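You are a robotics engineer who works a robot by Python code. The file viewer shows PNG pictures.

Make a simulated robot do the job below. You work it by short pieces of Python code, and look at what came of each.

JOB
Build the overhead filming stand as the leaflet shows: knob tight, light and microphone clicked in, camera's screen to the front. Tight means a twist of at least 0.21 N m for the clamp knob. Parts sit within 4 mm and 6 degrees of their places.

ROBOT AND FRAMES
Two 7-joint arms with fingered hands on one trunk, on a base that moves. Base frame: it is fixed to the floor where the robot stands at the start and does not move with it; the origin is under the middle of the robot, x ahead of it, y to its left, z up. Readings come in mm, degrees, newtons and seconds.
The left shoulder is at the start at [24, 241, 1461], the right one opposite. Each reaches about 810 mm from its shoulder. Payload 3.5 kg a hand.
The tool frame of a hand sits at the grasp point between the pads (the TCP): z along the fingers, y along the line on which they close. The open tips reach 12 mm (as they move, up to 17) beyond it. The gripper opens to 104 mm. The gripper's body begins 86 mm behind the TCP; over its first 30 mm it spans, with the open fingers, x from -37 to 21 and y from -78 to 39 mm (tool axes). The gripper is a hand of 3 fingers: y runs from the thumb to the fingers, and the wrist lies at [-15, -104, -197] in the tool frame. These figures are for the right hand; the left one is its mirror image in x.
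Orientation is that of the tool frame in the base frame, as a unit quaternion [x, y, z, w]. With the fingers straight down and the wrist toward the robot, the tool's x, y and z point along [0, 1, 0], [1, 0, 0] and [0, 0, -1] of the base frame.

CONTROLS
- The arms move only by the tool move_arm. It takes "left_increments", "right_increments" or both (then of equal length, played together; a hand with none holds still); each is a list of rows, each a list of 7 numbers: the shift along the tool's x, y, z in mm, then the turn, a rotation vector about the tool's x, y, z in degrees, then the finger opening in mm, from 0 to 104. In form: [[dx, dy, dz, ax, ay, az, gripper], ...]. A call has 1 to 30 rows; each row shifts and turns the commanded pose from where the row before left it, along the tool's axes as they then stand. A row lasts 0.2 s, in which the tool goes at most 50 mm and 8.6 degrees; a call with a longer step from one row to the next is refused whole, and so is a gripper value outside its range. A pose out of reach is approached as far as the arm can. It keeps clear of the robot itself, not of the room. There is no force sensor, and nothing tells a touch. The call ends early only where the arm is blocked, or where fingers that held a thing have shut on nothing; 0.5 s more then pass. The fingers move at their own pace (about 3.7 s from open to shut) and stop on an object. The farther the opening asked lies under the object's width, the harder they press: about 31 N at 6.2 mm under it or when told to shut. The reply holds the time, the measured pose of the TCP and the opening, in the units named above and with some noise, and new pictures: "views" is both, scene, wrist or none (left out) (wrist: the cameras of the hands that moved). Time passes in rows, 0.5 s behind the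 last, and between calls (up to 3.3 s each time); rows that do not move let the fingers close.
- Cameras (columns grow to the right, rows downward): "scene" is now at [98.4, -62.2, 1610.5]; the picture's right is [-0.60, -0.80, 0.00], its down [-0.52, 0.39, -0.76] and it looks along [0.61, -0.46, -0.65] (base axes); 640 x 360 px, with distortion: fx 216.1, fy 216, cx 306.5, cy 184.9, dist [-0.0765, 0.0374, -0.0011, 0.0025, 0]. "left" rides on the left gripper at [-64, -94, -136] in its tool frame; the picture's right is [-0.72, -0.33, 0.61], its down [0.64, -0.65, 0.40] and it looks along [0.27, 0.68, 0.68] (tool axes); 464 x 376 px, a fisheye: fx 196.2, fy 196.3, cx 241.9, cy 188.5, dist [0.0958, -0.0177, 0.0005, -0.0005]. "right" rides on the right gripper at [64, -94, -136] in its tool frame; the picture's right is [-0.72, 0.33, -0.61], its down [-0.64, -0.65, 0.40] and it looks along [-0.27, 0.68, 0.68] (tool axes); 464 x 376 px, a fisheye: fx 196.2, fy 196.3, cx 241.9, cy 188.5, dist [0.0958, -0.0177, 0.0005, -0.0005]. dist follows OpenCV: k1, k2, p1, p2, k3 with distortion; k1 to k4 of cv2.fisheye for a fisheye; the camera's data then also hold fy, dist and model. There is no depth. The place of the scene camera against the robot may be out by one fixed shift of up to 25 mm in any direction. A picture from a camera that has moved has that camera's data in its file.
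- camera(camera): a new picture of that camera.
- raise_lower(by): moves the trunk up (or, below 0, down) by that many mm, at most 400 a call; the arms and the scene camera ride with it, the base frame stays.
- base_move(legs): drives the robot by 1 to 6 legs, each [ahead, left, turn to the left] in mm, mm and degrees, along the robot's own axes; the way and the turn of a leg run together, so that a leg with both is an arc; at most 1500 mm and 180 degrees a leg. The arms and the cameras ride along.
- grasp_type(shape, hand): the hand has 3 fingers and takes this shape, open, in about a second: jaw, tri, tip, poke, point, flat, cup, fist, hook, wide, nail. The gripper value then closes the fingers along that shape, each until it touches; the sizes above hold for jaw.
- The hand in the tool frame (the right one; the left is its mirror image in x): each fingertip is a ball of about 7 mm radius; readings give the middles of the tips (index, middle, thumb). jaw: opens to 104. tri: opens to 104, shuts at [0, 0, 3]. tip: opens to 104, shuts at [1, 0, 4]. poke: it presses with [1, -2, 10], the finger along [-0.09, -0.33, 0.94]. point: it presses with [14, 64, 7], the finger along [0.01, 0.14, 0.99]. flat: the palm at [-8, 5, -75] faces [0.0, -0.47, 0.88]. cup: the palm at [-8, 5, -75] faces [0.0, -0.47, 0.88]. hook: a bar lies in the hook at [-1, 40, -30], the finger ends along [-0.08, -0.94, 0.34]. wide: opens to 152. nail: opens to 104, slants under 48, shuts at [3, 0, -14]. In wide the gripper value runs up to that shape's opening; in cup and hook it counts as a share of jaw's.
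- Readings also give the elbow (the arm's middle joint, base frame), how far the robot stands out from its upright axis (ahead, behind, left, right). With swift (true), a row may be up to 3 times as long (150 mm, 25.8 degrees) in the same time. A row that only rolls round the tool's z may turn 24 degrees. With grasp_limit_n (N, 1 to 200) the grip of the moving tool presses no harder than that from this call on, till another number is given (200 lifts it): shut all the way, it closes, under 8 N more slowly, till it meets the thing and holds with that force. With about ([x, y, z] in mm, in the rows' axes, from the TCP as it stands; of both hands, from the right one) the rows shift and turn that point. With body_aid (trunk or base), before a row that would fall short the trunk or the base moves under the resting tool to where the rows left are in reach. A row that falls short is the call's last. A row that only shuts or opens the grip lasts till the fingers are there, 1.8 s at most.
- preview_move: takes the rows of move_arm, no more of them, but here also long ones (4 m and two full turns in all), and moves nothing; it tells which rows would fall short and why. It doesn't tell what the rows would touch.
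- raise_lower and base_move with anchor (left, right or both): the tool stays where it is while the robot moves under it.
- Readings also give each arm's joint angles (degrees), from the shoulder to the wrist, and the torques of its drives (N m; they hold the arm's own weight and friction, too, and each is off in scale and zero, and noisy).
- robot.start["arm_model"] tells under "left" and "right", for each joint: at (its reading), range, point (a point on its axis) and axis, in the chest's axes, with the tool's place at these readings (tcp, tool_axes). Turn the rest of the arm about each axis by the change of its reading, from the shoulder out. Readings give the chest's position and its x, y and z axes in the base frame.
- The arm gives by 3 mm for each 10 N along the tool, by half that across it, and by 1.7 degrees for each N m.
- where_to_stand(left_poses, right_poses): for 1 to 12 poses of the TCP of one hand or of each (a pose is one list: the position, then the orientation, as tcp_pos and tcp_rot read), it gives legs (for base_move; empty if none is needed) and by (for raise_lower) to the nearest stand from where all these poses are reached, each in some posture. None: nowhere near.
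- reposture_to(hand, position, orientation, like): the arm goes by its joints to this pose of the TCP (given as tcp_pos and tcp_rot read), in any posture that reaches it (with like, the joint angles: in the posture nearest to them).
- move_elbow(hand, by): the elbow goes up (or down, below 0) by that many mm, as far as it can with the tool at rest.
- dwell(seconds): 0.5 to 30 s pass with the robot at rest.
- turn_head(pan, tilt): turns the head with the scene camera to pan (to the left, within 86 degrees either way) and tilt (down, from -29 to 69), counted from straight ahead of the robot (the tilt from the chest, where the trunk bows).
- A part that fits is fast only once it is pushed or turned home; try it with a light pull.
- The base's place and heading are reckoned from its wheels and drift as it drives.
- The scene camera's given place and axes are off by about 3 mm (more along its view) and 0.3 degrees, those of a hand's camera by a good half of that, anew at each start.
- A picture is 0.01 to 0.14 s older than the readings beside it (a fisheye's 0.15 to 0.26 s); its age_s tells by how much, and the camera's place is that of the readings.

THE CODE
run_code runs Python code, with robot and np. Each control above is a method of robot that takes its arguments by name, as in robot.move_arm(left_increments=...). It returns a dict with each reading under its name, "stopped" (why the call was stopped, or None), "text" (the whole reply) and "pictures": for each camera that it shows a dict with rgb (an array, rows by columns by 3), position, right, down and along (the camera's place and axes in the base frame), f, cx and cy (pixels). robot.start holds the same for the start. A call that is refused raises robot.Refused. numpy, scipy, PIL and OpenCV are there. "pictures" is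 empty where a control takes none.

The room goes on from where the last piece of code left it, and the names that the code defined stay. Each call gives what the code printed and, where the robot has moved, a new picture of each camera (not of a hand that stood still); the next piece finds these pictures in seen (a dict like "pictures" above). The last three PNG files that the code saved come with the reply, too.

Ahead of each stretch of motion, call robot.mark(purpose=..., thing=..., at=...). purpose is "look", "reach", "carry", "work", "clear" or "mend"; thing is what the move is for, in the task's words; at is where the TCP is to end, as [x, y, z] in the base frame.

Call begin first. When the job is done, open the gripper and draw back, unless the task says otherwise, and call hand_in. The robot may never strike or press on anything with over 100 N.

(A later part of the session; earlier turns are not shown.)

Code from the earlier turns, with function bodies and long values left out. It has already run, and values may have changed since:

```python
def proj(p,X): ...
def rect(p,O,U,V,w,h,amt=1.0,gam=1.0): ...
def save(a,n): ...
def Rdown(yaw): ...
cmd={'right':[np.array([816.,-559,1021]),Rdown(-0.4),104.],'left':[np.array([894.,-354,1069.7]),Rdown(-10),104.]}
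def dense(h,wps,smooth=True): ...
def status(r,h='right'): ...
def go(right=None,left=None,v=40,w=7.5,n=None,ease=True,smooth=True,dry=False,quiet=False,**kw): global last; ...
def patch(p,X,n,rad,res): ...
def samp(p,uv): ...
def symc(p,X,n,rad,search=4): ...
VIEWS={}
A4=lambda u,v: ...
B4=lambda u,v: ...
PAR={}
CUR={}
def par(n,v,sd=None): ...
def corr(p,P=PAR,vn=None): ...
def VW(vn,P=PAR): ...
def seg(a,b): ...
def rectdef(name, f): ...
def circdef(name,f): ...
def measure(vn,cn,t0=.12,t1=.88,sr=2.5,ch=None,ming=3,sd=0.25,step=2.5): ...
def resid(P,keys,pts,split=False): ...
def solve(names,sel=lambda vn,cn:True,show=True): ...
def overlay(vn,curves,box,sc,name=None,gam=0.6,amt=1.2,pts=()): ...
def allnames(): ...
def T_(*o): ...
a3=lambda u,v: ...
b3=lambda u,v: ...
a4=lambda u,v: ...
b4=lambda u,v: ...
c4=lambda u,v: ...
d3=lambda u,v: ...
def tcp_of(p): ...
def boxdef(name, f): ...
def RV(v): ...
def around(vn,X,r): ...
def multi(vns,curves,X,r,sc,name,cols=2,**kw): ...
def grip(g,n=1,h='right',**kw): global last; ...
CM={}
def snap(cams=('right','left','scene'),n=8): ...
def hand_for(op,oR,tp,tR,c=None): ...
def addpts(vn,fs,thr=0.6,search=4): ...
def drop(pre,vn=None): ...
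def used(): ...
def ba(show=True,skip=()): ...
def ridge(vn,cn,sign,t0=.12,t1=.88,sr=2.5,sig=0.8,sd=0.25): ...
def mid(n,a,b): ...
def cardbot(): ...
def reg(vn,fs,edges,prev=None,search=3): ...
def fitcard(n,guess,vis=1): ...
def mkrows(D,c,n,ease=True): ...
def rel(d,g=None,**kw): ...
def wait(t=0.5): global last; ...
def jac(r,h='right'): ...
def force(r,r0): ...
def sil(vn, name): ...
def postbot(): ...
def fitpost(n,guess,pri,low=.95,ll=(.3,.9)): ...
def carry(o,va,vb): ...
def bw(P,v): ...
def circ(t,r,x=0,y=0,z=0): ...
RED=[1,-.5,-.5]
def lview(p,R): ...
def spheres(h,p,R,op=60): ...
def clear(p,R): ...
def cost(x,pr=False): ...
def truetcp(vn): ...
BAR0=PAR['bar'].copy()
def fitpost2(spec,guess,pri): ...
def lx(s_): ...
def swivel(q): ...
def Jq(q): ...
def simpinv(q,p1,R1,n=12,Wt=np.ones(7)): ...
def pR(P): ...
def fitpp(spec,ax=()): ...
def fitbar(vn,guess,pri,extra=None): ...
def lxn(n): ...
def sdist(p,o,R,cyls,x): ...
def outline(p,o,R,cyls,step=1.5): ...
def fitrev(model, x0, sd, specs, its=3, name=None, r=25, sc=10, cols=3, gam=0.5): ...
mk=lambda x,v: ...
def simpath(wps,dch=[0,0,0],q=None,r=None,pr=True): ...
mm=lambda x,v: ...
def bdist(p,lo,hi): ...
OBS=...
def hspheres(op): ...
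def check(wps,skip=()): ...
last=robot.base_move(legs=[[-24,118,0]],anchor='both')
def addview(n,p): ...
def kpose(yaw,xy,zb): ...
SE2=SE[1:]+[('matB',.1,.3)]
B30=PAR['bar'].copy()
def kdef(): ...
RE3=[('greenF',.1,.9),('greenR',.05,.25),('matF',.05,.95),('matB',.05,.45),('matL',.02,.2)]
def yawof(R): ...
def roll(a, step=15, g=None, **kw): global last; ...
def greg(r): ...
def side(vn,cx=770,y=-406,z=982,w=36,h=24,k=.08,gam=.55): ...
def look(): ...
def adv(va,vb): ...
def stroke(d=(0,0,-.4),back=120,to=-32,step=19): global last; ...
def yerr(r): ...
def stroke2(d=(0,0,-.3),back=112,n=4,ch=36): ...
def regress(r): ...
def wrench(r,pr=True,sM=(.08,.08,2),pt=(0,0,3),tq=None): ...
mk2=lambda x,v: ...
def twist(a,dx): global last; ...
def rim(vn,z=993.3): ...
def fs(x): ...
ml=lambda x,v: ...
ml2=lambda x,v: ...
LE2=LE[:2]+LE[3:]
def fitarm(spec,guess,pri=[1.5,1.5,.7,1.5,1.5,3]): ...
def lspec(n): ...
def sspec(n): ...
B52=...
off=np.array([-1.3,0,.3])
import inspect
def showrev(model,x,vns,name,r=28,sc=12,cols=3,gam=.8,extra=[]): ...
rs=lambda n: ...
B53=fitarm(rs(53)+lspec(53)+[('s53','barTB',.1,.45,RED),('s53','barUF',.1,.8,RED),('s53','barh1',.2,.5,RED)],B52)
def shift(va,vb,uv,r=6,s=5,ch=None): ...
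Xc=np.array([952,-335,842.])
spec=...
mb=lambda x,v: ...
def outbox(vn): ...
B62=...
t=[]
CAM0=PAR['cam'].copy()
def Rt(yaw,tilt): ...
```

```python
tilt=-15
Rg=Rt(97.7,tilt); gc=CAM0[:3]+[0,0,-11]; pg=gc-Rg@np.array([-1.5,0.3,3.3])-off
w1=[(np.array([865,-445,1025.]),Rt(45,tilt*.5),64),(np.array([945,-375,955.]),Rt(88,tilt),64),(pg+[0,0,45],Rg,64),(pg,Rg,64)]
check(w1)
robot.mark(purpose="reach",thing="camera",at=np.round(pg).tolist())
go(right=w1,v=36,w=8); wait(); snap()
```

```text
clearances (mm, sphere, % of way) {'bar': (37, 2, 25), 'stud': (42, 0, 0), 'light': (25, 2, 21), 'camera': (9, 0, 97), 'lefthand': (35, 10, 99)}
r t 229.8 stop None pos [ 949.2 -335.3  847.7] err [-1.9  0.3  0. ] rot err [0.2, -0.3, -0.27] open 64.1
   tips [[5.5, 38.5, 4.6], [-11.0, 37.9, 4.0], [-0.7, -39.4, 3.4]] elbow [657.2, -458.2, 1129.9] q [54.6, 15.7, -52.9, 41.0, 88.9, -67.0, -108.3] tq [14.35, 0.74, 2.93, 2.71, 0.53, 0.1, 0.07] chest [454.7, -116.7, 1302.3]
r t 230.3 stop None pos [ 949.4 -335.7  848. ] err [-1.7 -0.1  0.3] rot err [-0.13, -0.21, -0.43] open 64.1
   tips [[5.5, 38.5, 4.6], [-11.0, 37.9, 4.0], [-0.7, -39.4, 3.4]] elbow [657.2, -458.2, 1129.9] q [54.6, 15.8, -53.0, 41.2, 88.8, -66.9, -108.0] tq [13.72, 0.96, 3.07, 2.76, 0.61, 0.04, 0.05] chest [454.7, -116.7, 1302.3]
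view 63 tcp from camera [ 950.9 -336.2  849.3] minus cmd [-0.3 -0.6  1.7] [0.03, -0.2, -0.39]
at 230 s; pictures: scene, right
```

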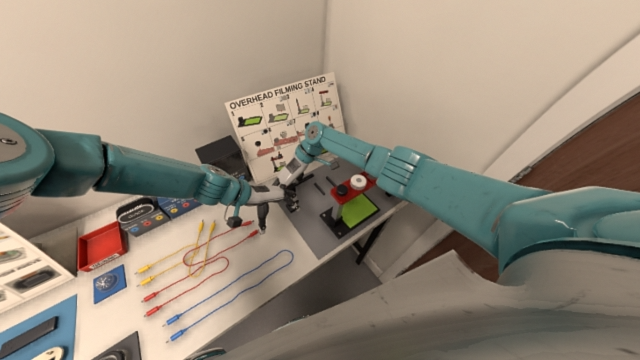

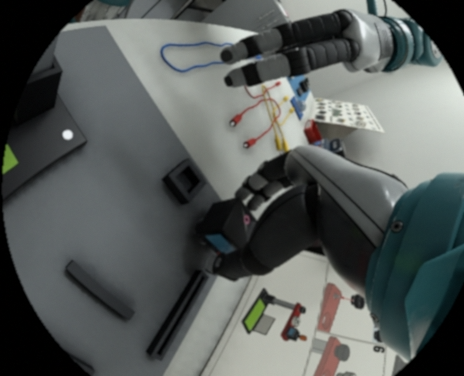

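```python
print(RE3,[c for c in CUR if c.startswith('mat')],[np.round(CUR[c](PAR,np.array([0,1.]))).tolist() for c in('matL','matB')])
PAR['v_r63']=np.array([-0.8,0.8,-1,0,0,.1])
reg('r63',['screwB','pink'],[('matL',.1,.7)],search=4)
tp,tR=truetcp('r63'); print(tp-cmd['right'][0],'grasp centre in tool',tR.T@(gc-tp),yawof(tR))
overlay('r63',['cmb','mat','green'],(0,0,464,376),3,'a.png')
multi(['r63'],['cmb'],Xc,50,10,'b.png',cols=1,gam=.45)
```

```text
[('greenF', 0.1, 0.9), ('greenR', 0.05, 0.25), ('matF', 0.05, 0.95), ('matB', 0.05, 0.45), ('matL', 0.02, 0.2)] ['matF', 'matB', 'matL', 'matR'] [[[697.0, -294.0, 800.0], [998.0, -281.0, 800.0]], [[998.0, -281.0, 800.0], [1016.0, -685.0, 800.0]]]
r63 screwB [-0.4 -0.1] 0.11; skip r63 pink 0.72; 
rms 0.31 bad: {}
v_r63 [-0.85, 1.37, -1.35, -0.08, -0.04, 0.12] +- [0.5, 0.38, 0.71, 0.16, 0.13, 0.13]
rms 0.3 bad: {}
[-1.3  0.8  0.3] grasp centre in tool [-1.4 -0.5  3.2] 97.4350676423889
at 230 s; pictures: a.png, b.png
```

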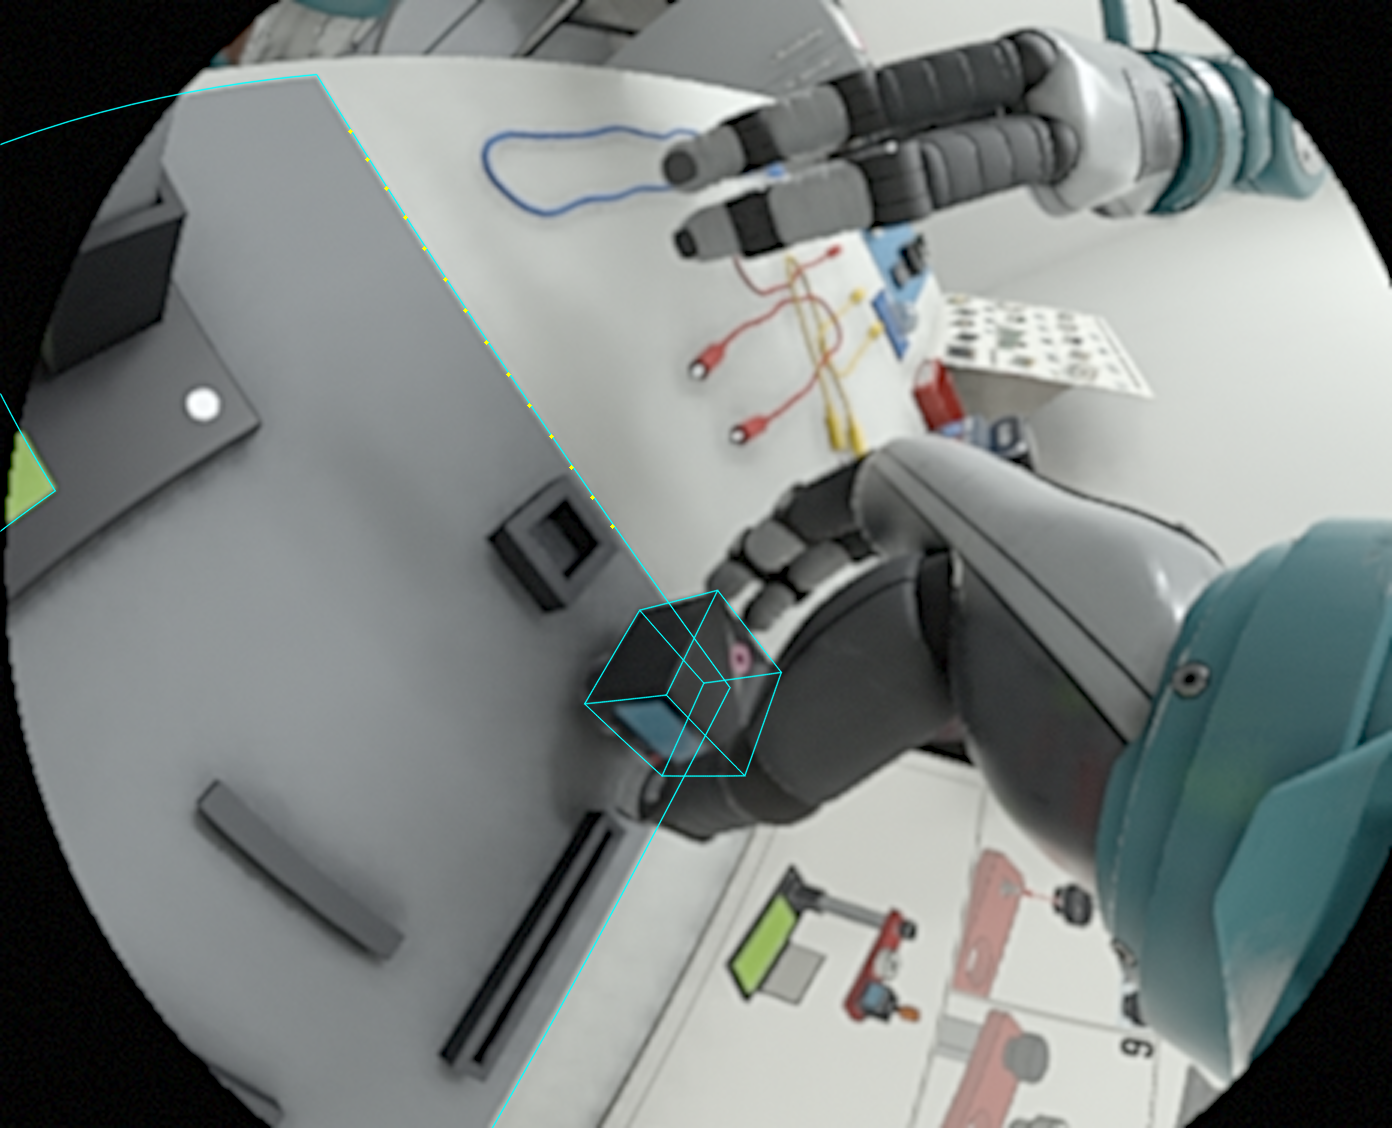

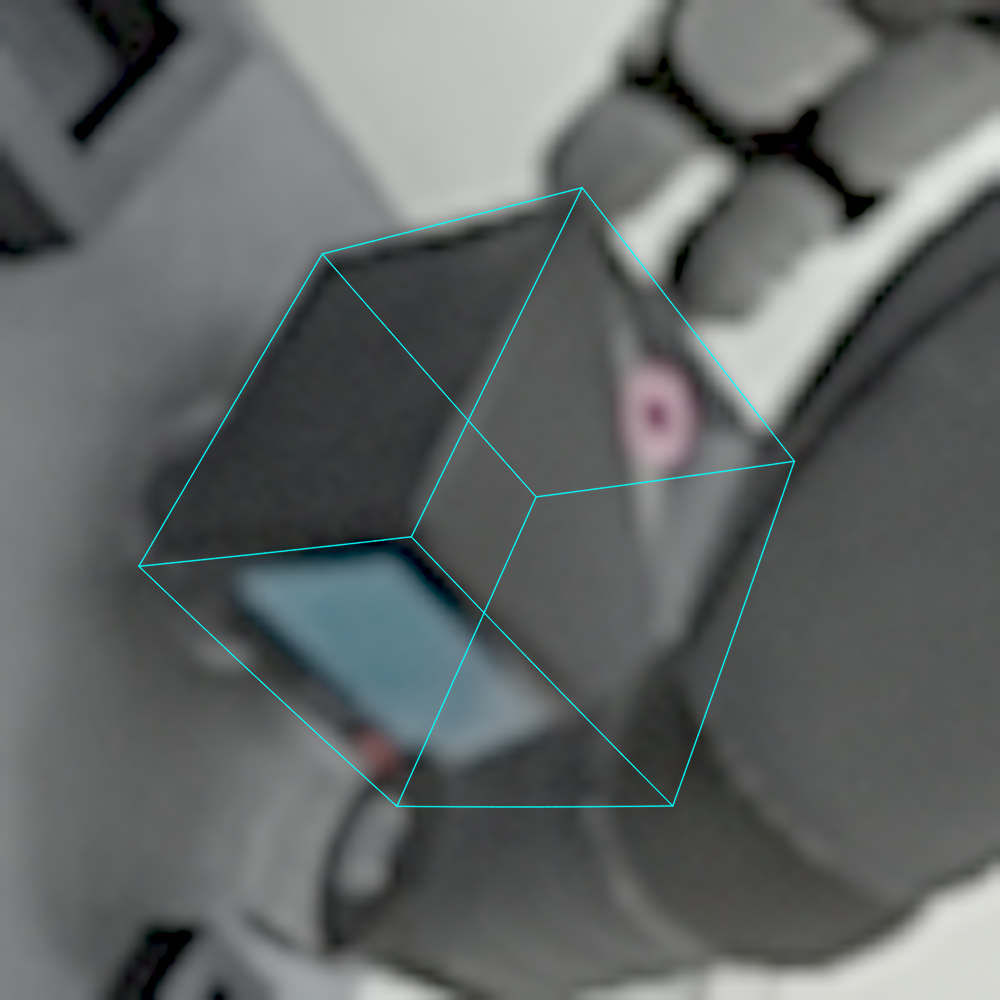

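```python
grip(0,grasp_limit_n=22); snap()
PAR['v_r64']=PAR['v_r63'].copy()
reg('r64',['screwB'],[('matL',.1,.7)],search=4)
multi(['r63','r64'],['cmb'],Xc,50,8,'b.png',cols=2,gam=.45)
print(shift('r63','r64',proj(VW('r63'),PAR['p_pink']).ravel(),7),shift('r63','r64',proj(VW('r63'),PAR['p_screwB']).ravel(),9))
```

```text
r t 232.2 stop None pos [ 949.3 -335.8  847.7] err [-1.8 -0.2  0. ] rot err [-0.14, -0.1, -0.43] open 32.2
   tips [[5.8, 22.1, 4.6], [-11.5, 23.2, 3.8], [0.1, -26.4, 3.5]] elbow [657.2, -458.2, 1129.9] q [54.6, 15.8, -53.0, 41.2, 88.8, -66.9, -108.0] tq [14.5, -0.03, 3.27, 2.51, 0.7, 0.05, 0.03] chest [454.8, -116.7, 1302.3]
view 64 tcp from camera [ 950.7 -336.3  849. ] minus cmd [-0.4 -0.7  1.3] [0.02, -0.18, -0.4]
r64 screwB [0.2 0. ] 0.1; 
rms 0.31 bad: {}
v_r64 [-0.91, 1.21, -1.28, -0.08, -0.05, 0.14] +- [0.5, 0.38, 0.71, 0.16, 0.13, 0.13]
rms 0.33 bad: {}
(array([0.1, 1.4]), np.float64(0.2284794574213955)) (array([ 0.5, -0.1]), np.float64(0.03622652156360317))
at 232 s; pictures: scene, right, b.png
```

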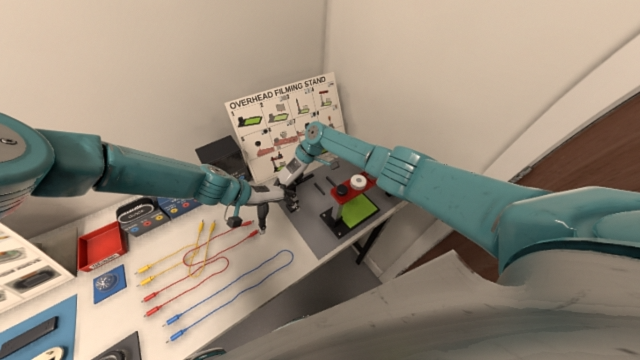

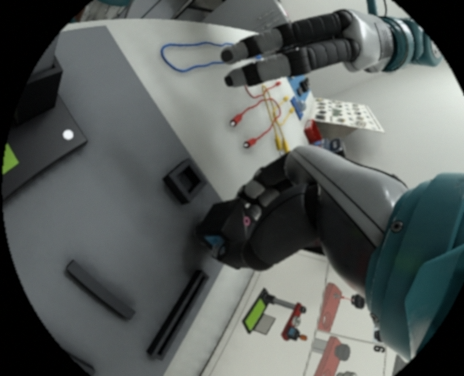

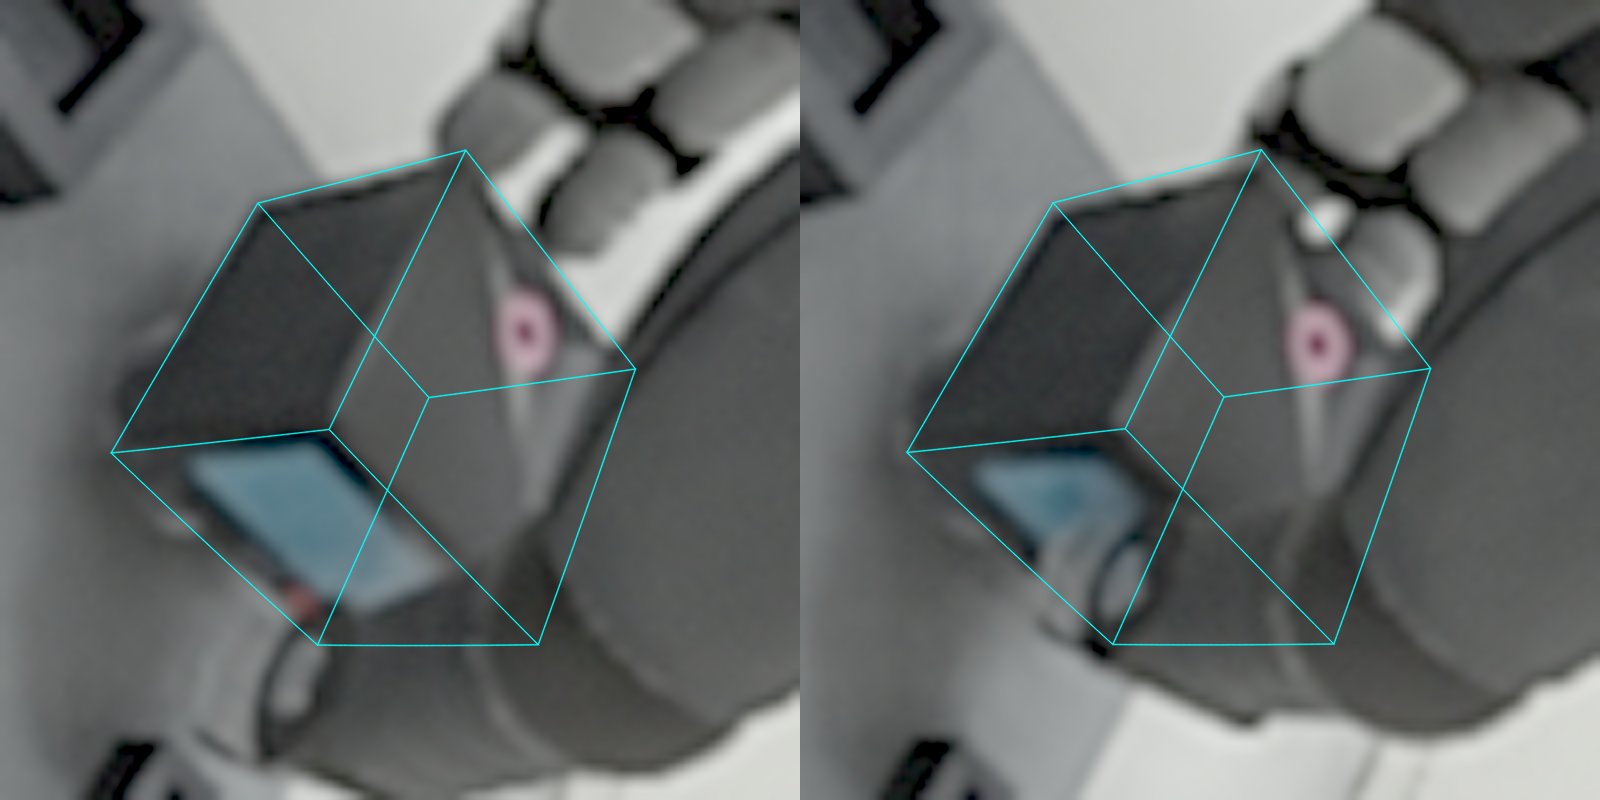

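```python
tp,tR=truetcp('r64'); C64=CAM0.copy(); C64[:3]+=RV(CAM0[3:])@[-1.5,0,0]
CT=tR.T@(C64[:3]-tp); print(CT)
Rp=Rt(1.3,tilt); h2=np.array([773.3,-520.2,971.8]); ph=h2+[0,0,56+7]-Rp@CT-off; print(ph)
p0=cmd['right'][0]
w2=[(p0+[0,0,55],Rg,0),(np.array([925,-405,1000.]),Rt(72,tilt),0),(np.array([840,-490,1048.]),Rt(28,tilt),0),(ph+[8,3,22],Rt(3,tilt),0),(ph,Rp,0)]
check(w2,skip=('camera',))
Pp,Rr,G=dense('right',w2)
bot=Pp+Rr.apply(CT+tR.T@[0,0,-56])
for k_ in('bar','light','stud','card'): print(k_,(bdist(bot+[0,0,0],OBS[k_][0]-[14,14,0],OBS[k_][1]+[14,14,0]))[:370].min())
simpath([('a',w[0],w[1]) for w in w2])
```

```text
[-4.5 -1.8 -7.6]
[ 776.3 -517.7 1026. ]
clearances (mm, sphere, % of way) {'bar': (38, 0, 99), 'light': (35, 0, 99), 'lefthand': (32, 10, 23)}
Traceback (most recent call last):
  File "code125", line 9, in <module>
    for k_ in('bar','light','stud','card'): print(k_,(bdist(bot+[0,0,0],OBS[k_][0]-[14,14,0],OBS[k_][1]+[14,14,0]))[:370].min())
                                                                        ~~~~~~~~~~^~~~~~~~~~
TypeError: unsupported operand type(s) for -: 'list' and 'list'
at 232 s; pictures: none, as the robot has not moved
```

```python
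cl={k_:round(float((bdist(bot,np.array(OBS[k_][0])-[14,14,0],np.array(OBS[k_][1])+[14,14,0]))[:375].min())) for k_ in('bar','light','stud','card')}; print(cl)
simpath([('a',w[0],w[1]) for w in w2])
if min(cl.values())>=6:
    robot.mark(purpose="carry",thing="camera",at=np.round(ph-[0,0,28]).tolist())
    go(right=w2,v=32,w=7); wait(); snap(); wrench(last)
```

```text
{'bar': 23, 'light': 14, 'stud': 68, 'card': 121}
   a [ 56.7  20.6 -53.2  53.3  88.3 -70.9 -98.3] elbow [ 655.2 -483.4 1140.2] sw 56.0
   a [ 53.6  41.6 -48.2  87.2  81.4 -66.  -57.9] elbow [ 591.9 -573.2 1161.7] sw 61.0
   a [ 41.4  65.6 -40.  120.2  56.2 -64.1   3.6] elbow [ 486.8 -638.2 1202.8] sw 72.5
   a [ 33.8  72.9 -37.3 133.3  41.3 -75.   36.7] elbow [ 452.9 -648.6 1221.6] sw 78.5
   a [ 29.9  73.8 -38.6 133.5  36.7 -72.6  40.3] elbow [ 445.1 -648.7 1220.3] sw 81.0
r t 236.3 stop None pos [ 773.8 -517.5 1025.6] err [-2.5  0.2 -0.4] rot err [-0.04, 0.09, -0.0] open 31.0
   tips [[5.8, 22.1, 4.6], [-11.3, 22.4, 3.3], [0.1, -26.4, 3.5]] elbow [444.7, -652.8, 1228.9] q [34.0, 75.9, -43.6, 134.2, 37.1, -71.4, 42.3] tq [6.93, 6.2, 5.61, 1.44, -0.82, 0.34, 0.06] chest [456.0, -117.6, 1301.0]
r t 236.8 stop None pos [ 774.1 -518.  1025.2] err [-2.2 -0.3 -0.8] rot err [-0.04, 0.09, -0.0] open 31.0
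   tips [[5.8, 22.1, 4.6], [-11.3, 22.4, 3.3], [0.1, -26.4, 3.5]] elbow [444.7, -652.8, 1228.9] q [34.0, 75.9, -43.6, 134.0, 37.1, -71.3, 42.2] tq [7.54, 5.63, 5.61, 1.46, -0.69, 0.26, 0.01] chest [455.8, -117.5, 1301.0]
view 65 tcp from camera [ 680.5 -421.5 1132.2] minus cmd [-95.8  96.2 106.2] [-0.08, 0.05, 0.03]
   yaw 1 force on hand [ 0.8  1.  -1.8] torque [0.03, 0.0, -0.15] +- 0.05
at 237 s; pictures: scene, right
```

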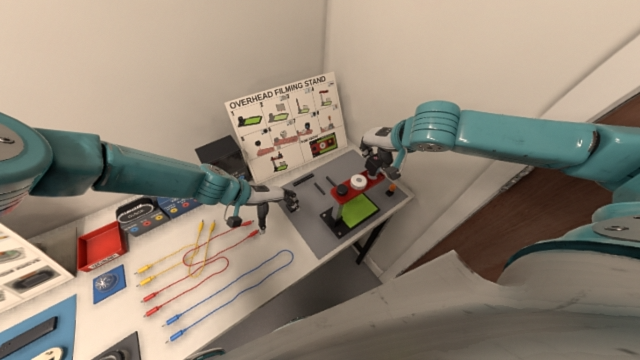

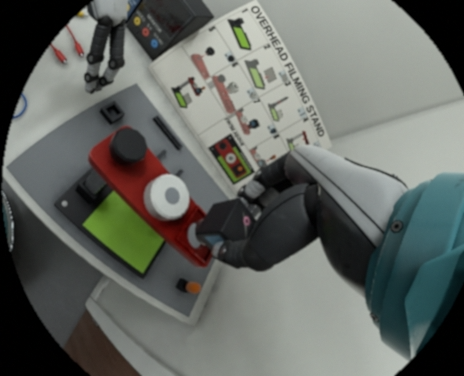

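```python
CAMT=CT.copy()
CT=tR.T@(VIEWS['r64']['position']+PAR['v_r64'][:3]-tp); print(np.round(CT,3).tolist())
print(tcp_of(VIEWS['r64'])[0],tcp_of(VIEWS['r65'])[0]-cmd['right'][0])
reg('r65',['screwF','lring','lor'],[('greenF',.1,.9),('greenR',.1,.6),('greenL',.05,.6),('matL',.1,.9),('matF',.1,.9)],'r62')
reg('l65',[],LE2,'l62'); reg('s65',[],SE2[:-1],'s62')
print(truetcp('r65')[0]-cmd['right'][0])
C65=carry(C64,'r64','r65'); print(C65); PAR['cam'][:]=C65
print(shift('r64','r65',proj(VW('r63'),PAR['p_pink']).ravel()+[0,1.4],6))
X=h2+[0,0,25]
multi(['r65','l65'],['cmb','barT','barUF','barh','barriT'],X,52,7,'a.png',cols=2,gam=.5)
multi(['s65'],['cmb','barT','barUF','barh','barriT'],X,26,16,'b.png',cols=1,gam=.5)
multi(['r65','l65'],[],X,40,10,'c.png',cols=2,gam=.5)
```

```text
[64.0, -94.0, -136.0]
[ 950.7 -336.3  849. ] [-1.4 -1.3 -0.1]
r65 screwF [0.  0.6] 0.09; r65 lring [-0.1  0.4] 0.12; r65 lor [-0.   0.4] 0.25; 
rms 0.29 bad: {}
v_r65 [0.26, 1.39, 0.1, 0.01, -0.07, 0.11] +- [0.49, 0.57, 0.33, 0.09, 0.09, 0.04]
rms 0.3 bad: {}

rms 0.36 bad: {}
v_l65 [0.48, 1.55, 0.0, 0.0, -0.03, 0.21] +- [0.86, 0.92, 1.18, 0.15, 0.14, 0.08]
rms 0.37 bad: {}

rms 0.25 bad: {}
v_s65 [-0.88, 1.23, 0.14, -0.02, 0.01, 0.1] +- [1.2, 1.23, 1.34, 0.1, 0.11, 0.09]
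rms 0.23 bad: {}
[-0.8  0.4  0.1]
[ 773.8 -519.8 1034.7    0.1   -0.1    1.7]
(array([-0.2, -0.5]), np.float64(0.3060160140130645))
at 237 s; pictures: a.png, b.png, c.png
```

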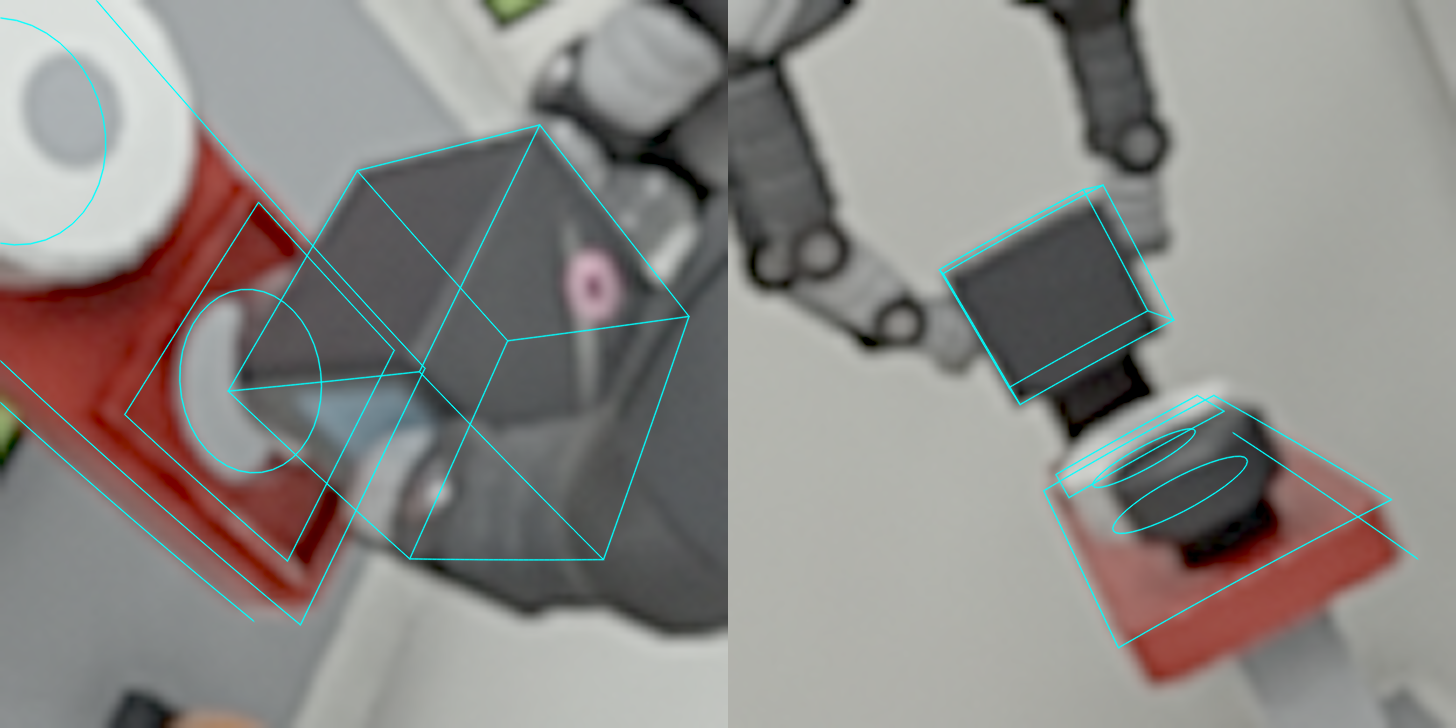

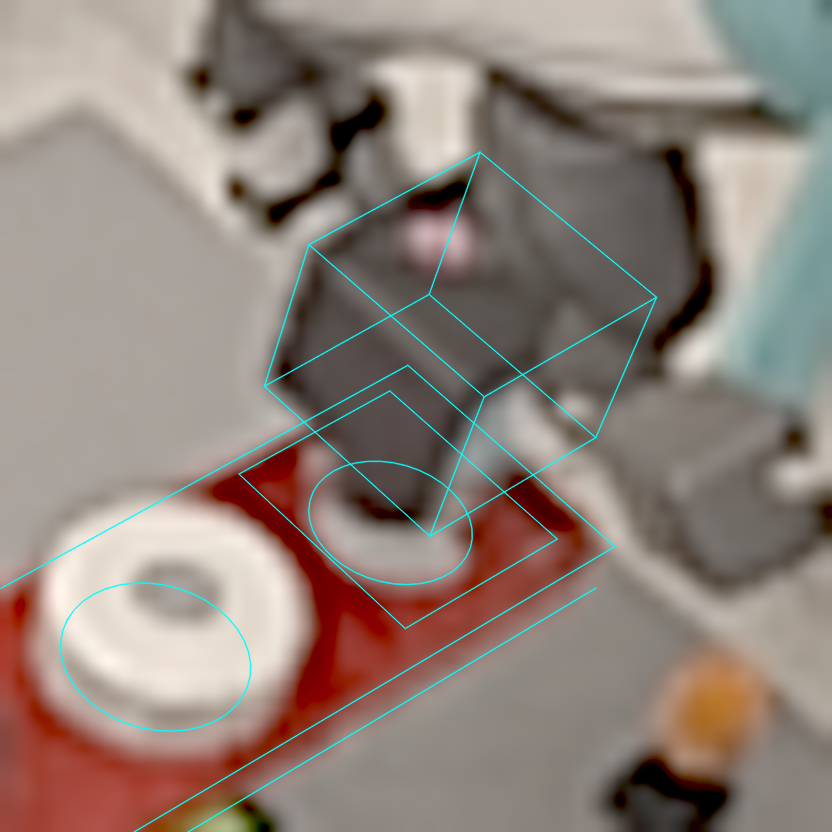

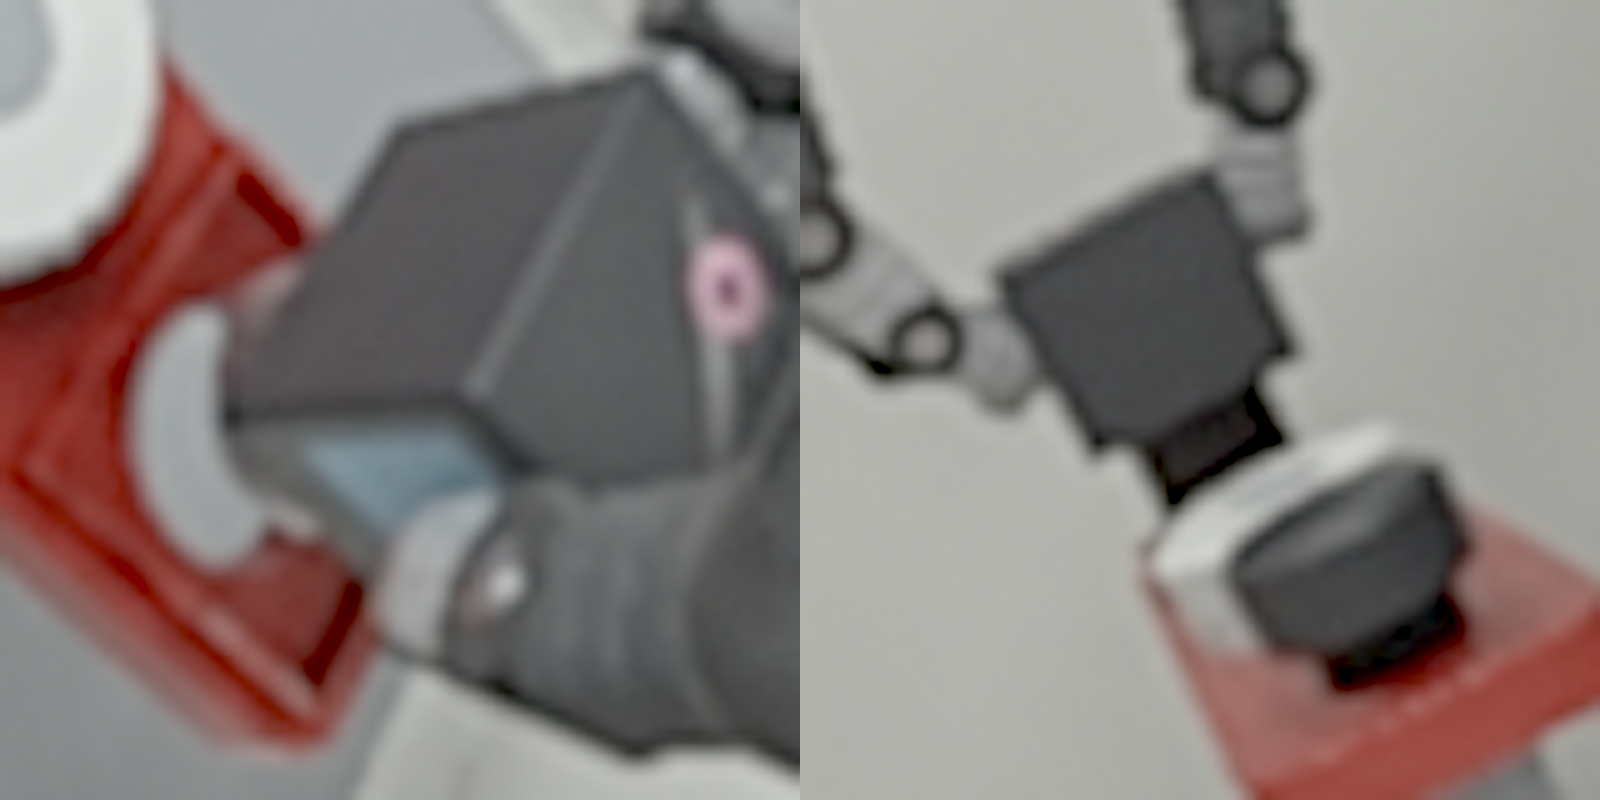

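```python
def fitcam(spec,guess,pri=[1.5,1.5,1,2,2,3]):
    drop('cmb'); par('cam',guess,pri)
    for it in range(3):
        for v,c,a,b in spec: measure(v,c,a,b,sr=2.5 if it==0 else 1.5)
        solve(['cam'],lambda v,c:c.startswith('cmb'),show=it==2)
    print('bottom centre',PAR['cam'][:3]+RV(PAR['cam'][3:])@[0,0,-PAR['camd'][2]]); return PAR['cam'].copy()
cs=lambda n:[('r%d'%n,'cmbVBL',.15,.85),('r%d'%n,'cmbUL',.7,.92),('r%d'%n,'cmbTB',.08,.3),('l%d'%n,'cmbTR',.15,.8),('l%d'%n,'cmbVFL',.6,.88),('l%d'%n,'cmbVBL',.7,.9),('l%d'%n,'cmbVBL',.08,.2),('s%d'%n,'cmbVBL',.2,.8)]
C65=fitcam(cs(65),C65)
B65=fitarm([('r65','barUF',.05,.92,RED),('r65','barTB',.28,.4,RED),('r65','barTB',.68,.78,RED),('r65','barTL',.15,.6,RED),('r65','barh2',.22,.55,RED)]+lspec(65)+[('s65','barTB',.1,.35,RED),('s65','barUF',.1,.9,RED),('s65','barh2',.28,.5,RED)],B62,pri=[1.5,1.5,.5,.7,.7,3])
multi(['r65','l65'],['cmb','barT','barUF','barh2','barriT'],X,52,7,'a.png',cols=2,gam=.5)
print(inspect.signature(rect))
```

```text
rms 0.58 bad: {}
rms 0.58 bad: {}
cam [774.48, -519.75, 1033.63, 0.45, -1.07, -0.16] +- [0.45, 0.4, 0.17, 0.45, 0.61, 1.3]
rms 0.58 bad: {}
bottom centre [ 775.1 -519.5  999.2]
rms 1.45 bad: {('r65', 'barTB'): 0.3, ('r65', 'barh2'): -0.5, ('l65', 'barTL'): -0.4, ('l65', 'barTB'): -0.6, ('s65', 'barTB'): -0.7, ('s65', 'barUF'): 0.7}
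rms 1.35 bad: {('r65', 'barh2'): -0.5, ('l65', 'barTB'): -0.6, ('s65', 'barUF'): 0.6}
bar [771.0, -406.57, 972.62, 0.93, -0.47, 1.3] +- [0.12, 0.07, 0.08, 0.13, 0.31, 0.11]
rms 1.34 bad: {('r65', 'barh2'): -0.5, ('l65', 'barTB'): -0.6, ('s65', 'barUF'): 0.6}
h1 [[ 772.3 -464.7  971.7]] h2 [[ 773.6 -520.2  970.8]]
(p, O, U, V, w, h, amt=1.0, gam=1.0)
at 237 s; pictures: a.png
```

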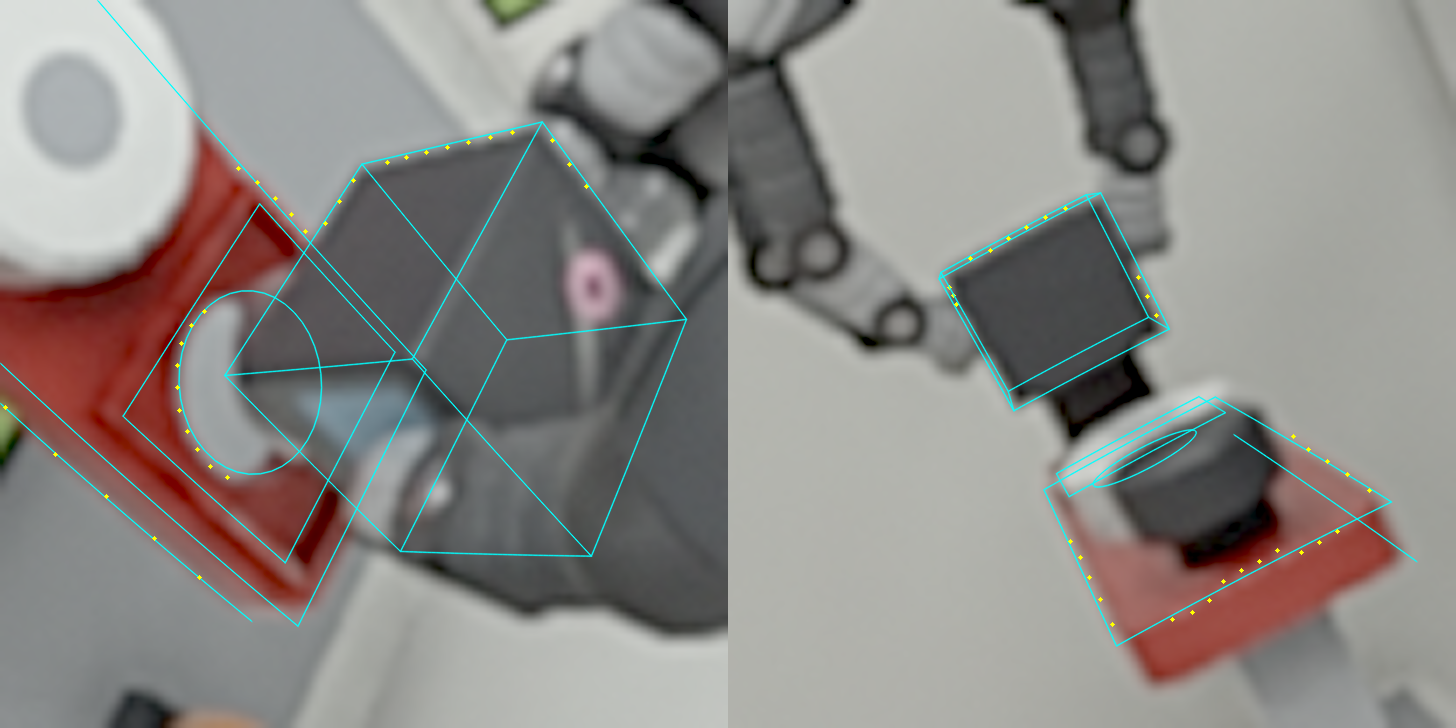

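```python
cw=lambda P,X:P['cam'][:3]+np.atleast_2d(X)@RV(P['cam'][3:]).T
par('scr',[15.5,4,25,8.1,0,0.8,5.5],[3,3,3,1,.2,.6,1])   # half width, top, bottom of screen; jack x,y,z,r
CUR['cmbsL']=lambda P,t:cw(P,np.c_[0*t-20.2,0*t+P['scr'][0],-P['scr'][1]+t*(P['scr'][1]-P['scr'][2])])
CUR['cmbsR']=lambda P,t:cw(P,np.c_[0*t-20.2,0*t-P['scr'][0],-P['scr'][1]+t*(P['scr'][1]-P['scr'][2])])
CUR['cmbsT']=lambda P,t:cw(P,np.c_[0*t-20.2,(1-2*t)*P['scr'][0],0*t-P['scr'][1]])
CUR['cmbsU']=lambda P,t:cw(P,np.c_[0*t-20.2,(1-2*t)*P['scr'][0],0*t-P['scr'][2]])
CUR['cmbj']=lambda P,t:cw(P,np.c_[P['scr'][3]+P['scr'][6]*np.cos(2*np.pi*t),P['scr'][4]+P['scr'][6]*np.sin(2*np.pi*t),0*t+P['scr'][5]])
drop('cmb'); par('cam',CAM0,[1,1,1,.01,.01,1])
sp2=spec+[('r63','cmbVBL',.15,.75),('r63','cmbTB',.6,.85),('r63','cmbUL',.6,.9)]+[(v,'cmbj',0,.93) for v in('r4','r5','r6','r20','r21','r63')]+[('r63','cmbsL',.15,.85),('r63','cmbsT',.15,.85),('r63','cmbsU',.1,.7),('r63','cmbsR',.2,.8)]
for it in range(3):
    for v,c,a,b in sp2: measure(v,c,a,b,sr=2.5 if it==0 else 1.5)
    solve(['cam','camd','scr','v_r63'],lambda v,c:c.startswith('cmb') or v=='r63',show=it==2)
CAM1=PAR['cam'].copy()
multi(['r63','r5'],['cmb'],Xc,50,7,'a.png',cols=2,gam=.45)
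cs2=lambda n:cs(n)+[('r%d'%n,'cmbj',0,.93),('r%d'%n,'cmbsL',.15,.85),('r%d'%n,'cmbsT',.08,.3),('r%d'%n,'cmbsU',.08,.35)]
C65=fitcam(cs2(65),carry(C64,'r64','r65'))
multi(['r65','l65'],['cmb','barh2','barriT'],X,52,7,'b.png',cols=2,gam=.5)
```

```text
rms 0.96 bad: {('r20', 'cmbUL'): -0.6, ('r20', 'cmbVBL'): 0.6, ('l16', 'cmbVBR'): 0.7, ('l16', 'cmbUB'): -0.6, ('r33', 'cmbTB'): 0.6, ('r63', 'cmbsT'): 0.5}
rms 0.95 bad: {('r20', 'cmbUL'): -0.6, ('r20', 'cmbVBL'): 0.6, ('r21', 'cmbVBL'): 0.6, ('l16', 'cmbVBR'): 0.7, ('l16', 'cmbUB'): -0.6, ('r33', 'cmbTB'): 0.6}
cam [952.13, -334.99, 856.16, 0.0, 0.0, 97.7] +- [0.06, 0.03, 0.08, 0.01, 0.01, 0.11]
camd [19.99, 19.63, 34.69] +- [0.03, 0.05, 0.22]
scr [16.23, 4.31, 22.98, 8.34, 0.02, 0.95, 4.0] +- [0.23, 0.29, 0.29, 0.06, 0.1, 0.14, 0.04]
v_r63 [-0.85, 1.4, -0.35, -0.24, -0.13, 0.07] +- [0.5, 0.32, 0.3, 0.11, 0.12, 0.1]
rms 0.95 bad: {('r20', 'cmbUL'): -0.6, ('r20', 'cmbVBL'): 0.6, ('r21', 'cmbVBL'): 0.6, ('l16', 'cmbVBR'): 0.7, ('l16', 'cmbUB'): -0.6, ('r33', 'cmbTB'): 0.6}
rms 1.06 bad: {('r65', 'cmbsT'): 0.2}
rms 0.79 bad: {}
cam [774.56, -519.87, 1033.31, -0.55, -2.13, 1.58] +- [0.17, 0.14, 0.15, 0.35, 0.38, 0.27]
rms 0.79 bad: {}
bottom centre [ 775.8 -520.2  998.6]
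at 237 s; pictures: a.png, b.png
```

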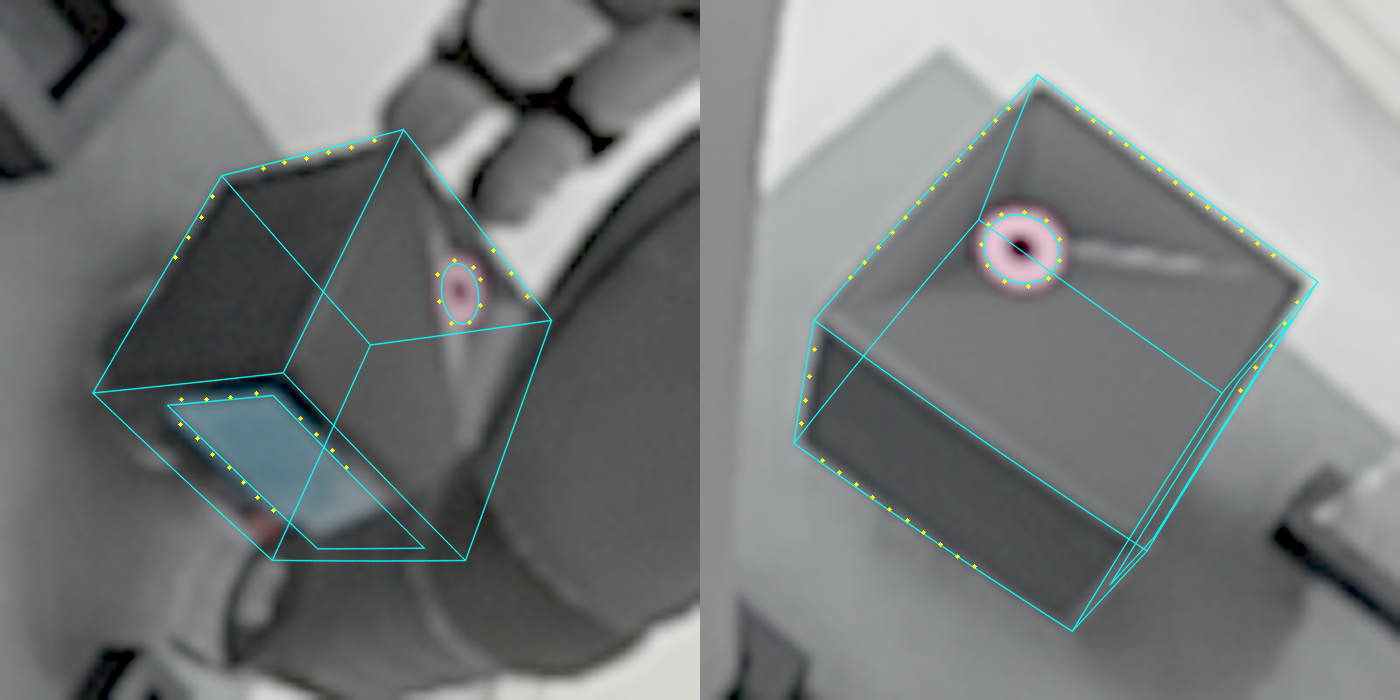

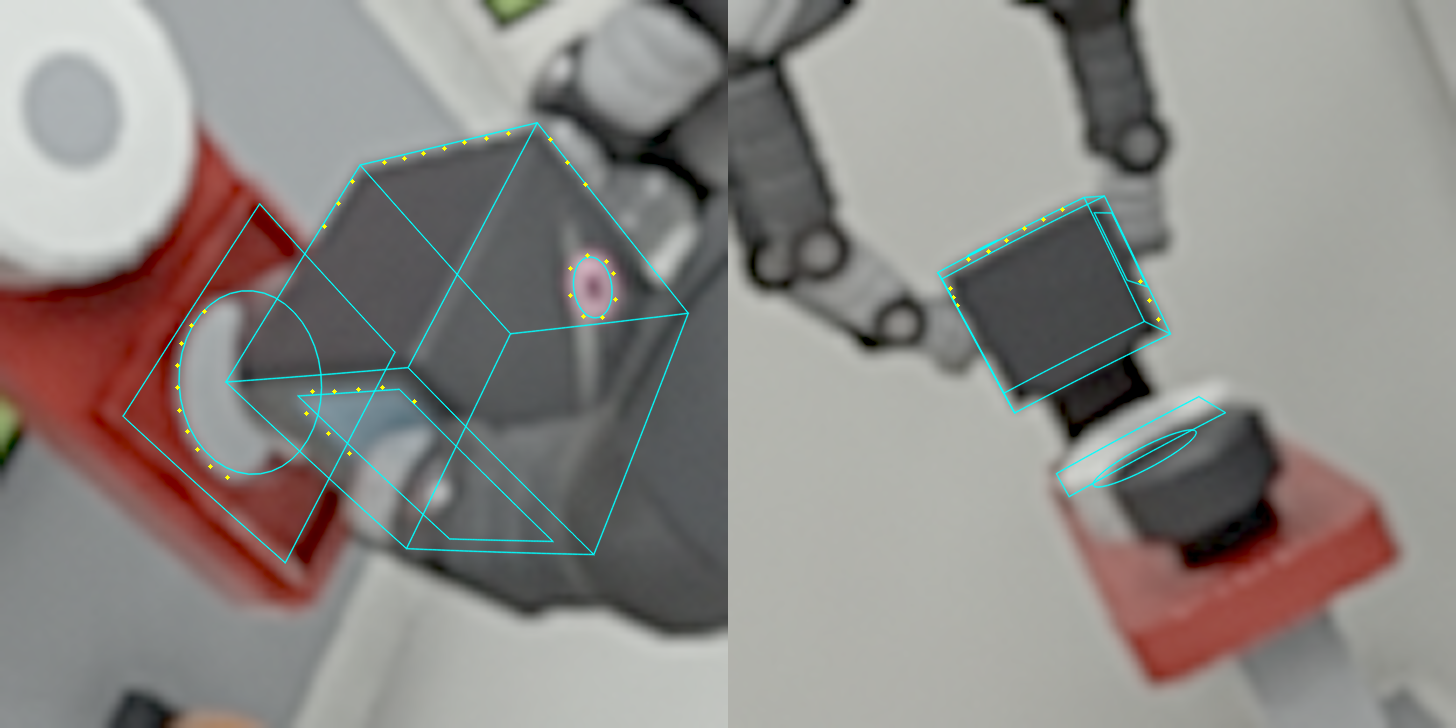

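```python
def moveobj(o,Ro,tgt,Rtg):
    D=Rtg@Ro.T; c=cmd['right']; return np.array(tgt)+D@(c[0]-o), D@c[1]
Ro=RV([-0.3,-1.8,1.6]); o=np.array([775.6,-520.1,998.8])
p_,R_=moveobj(o,Ro,[773.6,-520.2,993],RV([.7,0,1.3]))
go(right=[(p_,R_,0),(p_-[0,0,15],R_,0)],n=6); wait(); snap(); wrench(last)
def regall(n,prev):
    reg('r%d'%n,['screwF','lring','lor'],[('greenF',.1,.9),('greenR',.1,.6),('greenL',.05,.6),('matL',.1,.9),('matF',.1,.9)],'r%d'%prev)
    reg('l%d'%n,[],LE2,'l%d'%prev); reg('s%d'%n,[],SE2[:-1],'s%d'%prev); print('true-cmd',truetcp('r%d'%n)[0]-CM[n][0])
regall(66,65)
C66=fitcam(cs2(66),carry(C65,'r65','r66'))
asp=lambda n:[('r%d'%n,'barUF',.05,.85,RED),('r%d'%n,'barTB',.28,.36,RED),('r%d'%n,'barTL',.15,.5,RED)]+lspec(n)+[('s%d'%n,'barTB',.1,.35,RED),('s%d'%n,'barUF',.1,.8,RED)]
B66=fitarm(asp(66),B65,pri=[1.5,1.5,.5,.5,.7,3])
X=h2+[0,0,15]
multi(['r66','l66'],['cmb','barT','barUF','barriT'],X,52,7,'a.png',cols=2,gam=.5)
multi(['r66'],[],X,45,10,'b.png',cols=1,gam=.5)
multi(['s66'],[],X,22,18,'c.png',cols=1,gam=.5)
```

```text
r t 238.2 stop None pos [ 773.5 -519.3 1004.5] err [-1.7 -1.  -0.7] rot err [-0.14, -0.2, 0.0] open 29.6
   tips [[7.6, 20.7, 4.5], [-10.8, 22.8, 4.2], [-1.5, -27.6, 3.3]] elbow [444.8, -649.7, 1223.7] q [32.3, 74.8, -44.7, 131.6, 36.2, -69.5, 42.0] tq [6.92, 5.59, 5.56, 1.54, -0.68, 0.39, 0.07] chest [455.8, -117.6, 1301.0]
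r t 238.7 stop None pos [ 773.4 -519.3 1004.6] err [-1.8 -1.  -0.6] rot err [-0.14, -0.2, 0.0] open 29.7
   tips [[7.6, 22.5, 3.9], [-10.8, 22.8, 4.2], [-1.5, -27.6, 3.3]] elbow [444.8, -649.7, 1223.7] q [32.3, 74.9, -44.7, 131.7, 36.2, -69.5, 42.0] tq [7.4, 6.4, 5.39, 1.57, -0.58, 0.33, 0.03] chest [455.9, -117.6, 1301.0]
view 66 tcp from camera [ 773.7 -518.7 1005.8] minus cmd [-1.5 -0.4  0.6] [-0.15, -0.24, -0.04]
   yaw 1 force on hand [ 0.8  0.9 -1.3] torque [-0.0, 0.01, -0.14] +- 0.05
r66 screwF [-1.  -1.1] 0.18; r66 lring [-0.2 -0.5] 0.12; r66 lor [-0.1 -0.5] 0.25; 
rms 0.35 bad: {}
v_r66 [0.04, -0.11, -0.51, -0.02, -0.07, 0.18] +- [0.45, 0.53, 0.32, 0.09, 0.08, 0.04]
rms 0.36 bad: {}

rms 0.33 bad: {}
v_l66 [0.37, 1.58, -0.02, 0.01, -0.03, 0.22] +- [0.86, 0.92, 1.18, 0.15, 0.14, 0.08]
rms 0.33 bad: {}

rms 0.26 bad: {}
v_s66 [-0.9, 1.2, 0.11, -0.02, 0.01, 0.1] +- [1.2, 1.23, 1.34, 0.1, 0.11, 0.09]
rms 0.24 bad: {}
true-cmd [-1.  -0.3  0.3]
rms 0.99 bad: {('l66', 'cmbVBL'): -0.9, ('r66', 'cmbsT'): -0.5}
rms 0.89 bad: {('l66', 'cmbVBL'): -0.9}
cam [772.88, -521.54, 1012.85, 0.22, -0.27, 3.92] +- [0.19, 0.16, 0.18, 0.38, 0.42, 0.29]
rms 0.88 bad: {('l66', 'cmbVBL'): -0.9}
bottom centre [ 773.  -521.4  978.2]
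rms 1.4 bad: {('l66', 'barTL'): -0.4, ('l66', 'barTB'): -0.6, ('s66', 'barTB'): -0.6, ('s66', 'barUF'): 0.7}
rms 1.28 bad: {('l66', 'barTB'): -0.6, ('s66', 'barUF'): 0.7}
bar [770.92, -406.54, 972.58, 0.63, 0.55, 1.34] +- [0.1, 0.07, 0.08, 0.21, 0.29, 0.13]
rms 1.28 bad: {('l66', 'barTB'): -0.6, ('s66', 'barUF'): 0.7}
h1 [[ 772.3 -464.6  971.9]] h2 [[ 773.6 -520.2  971.3]]
at 239 s; pictures: scene, right, a.png, b.png, c.png
```

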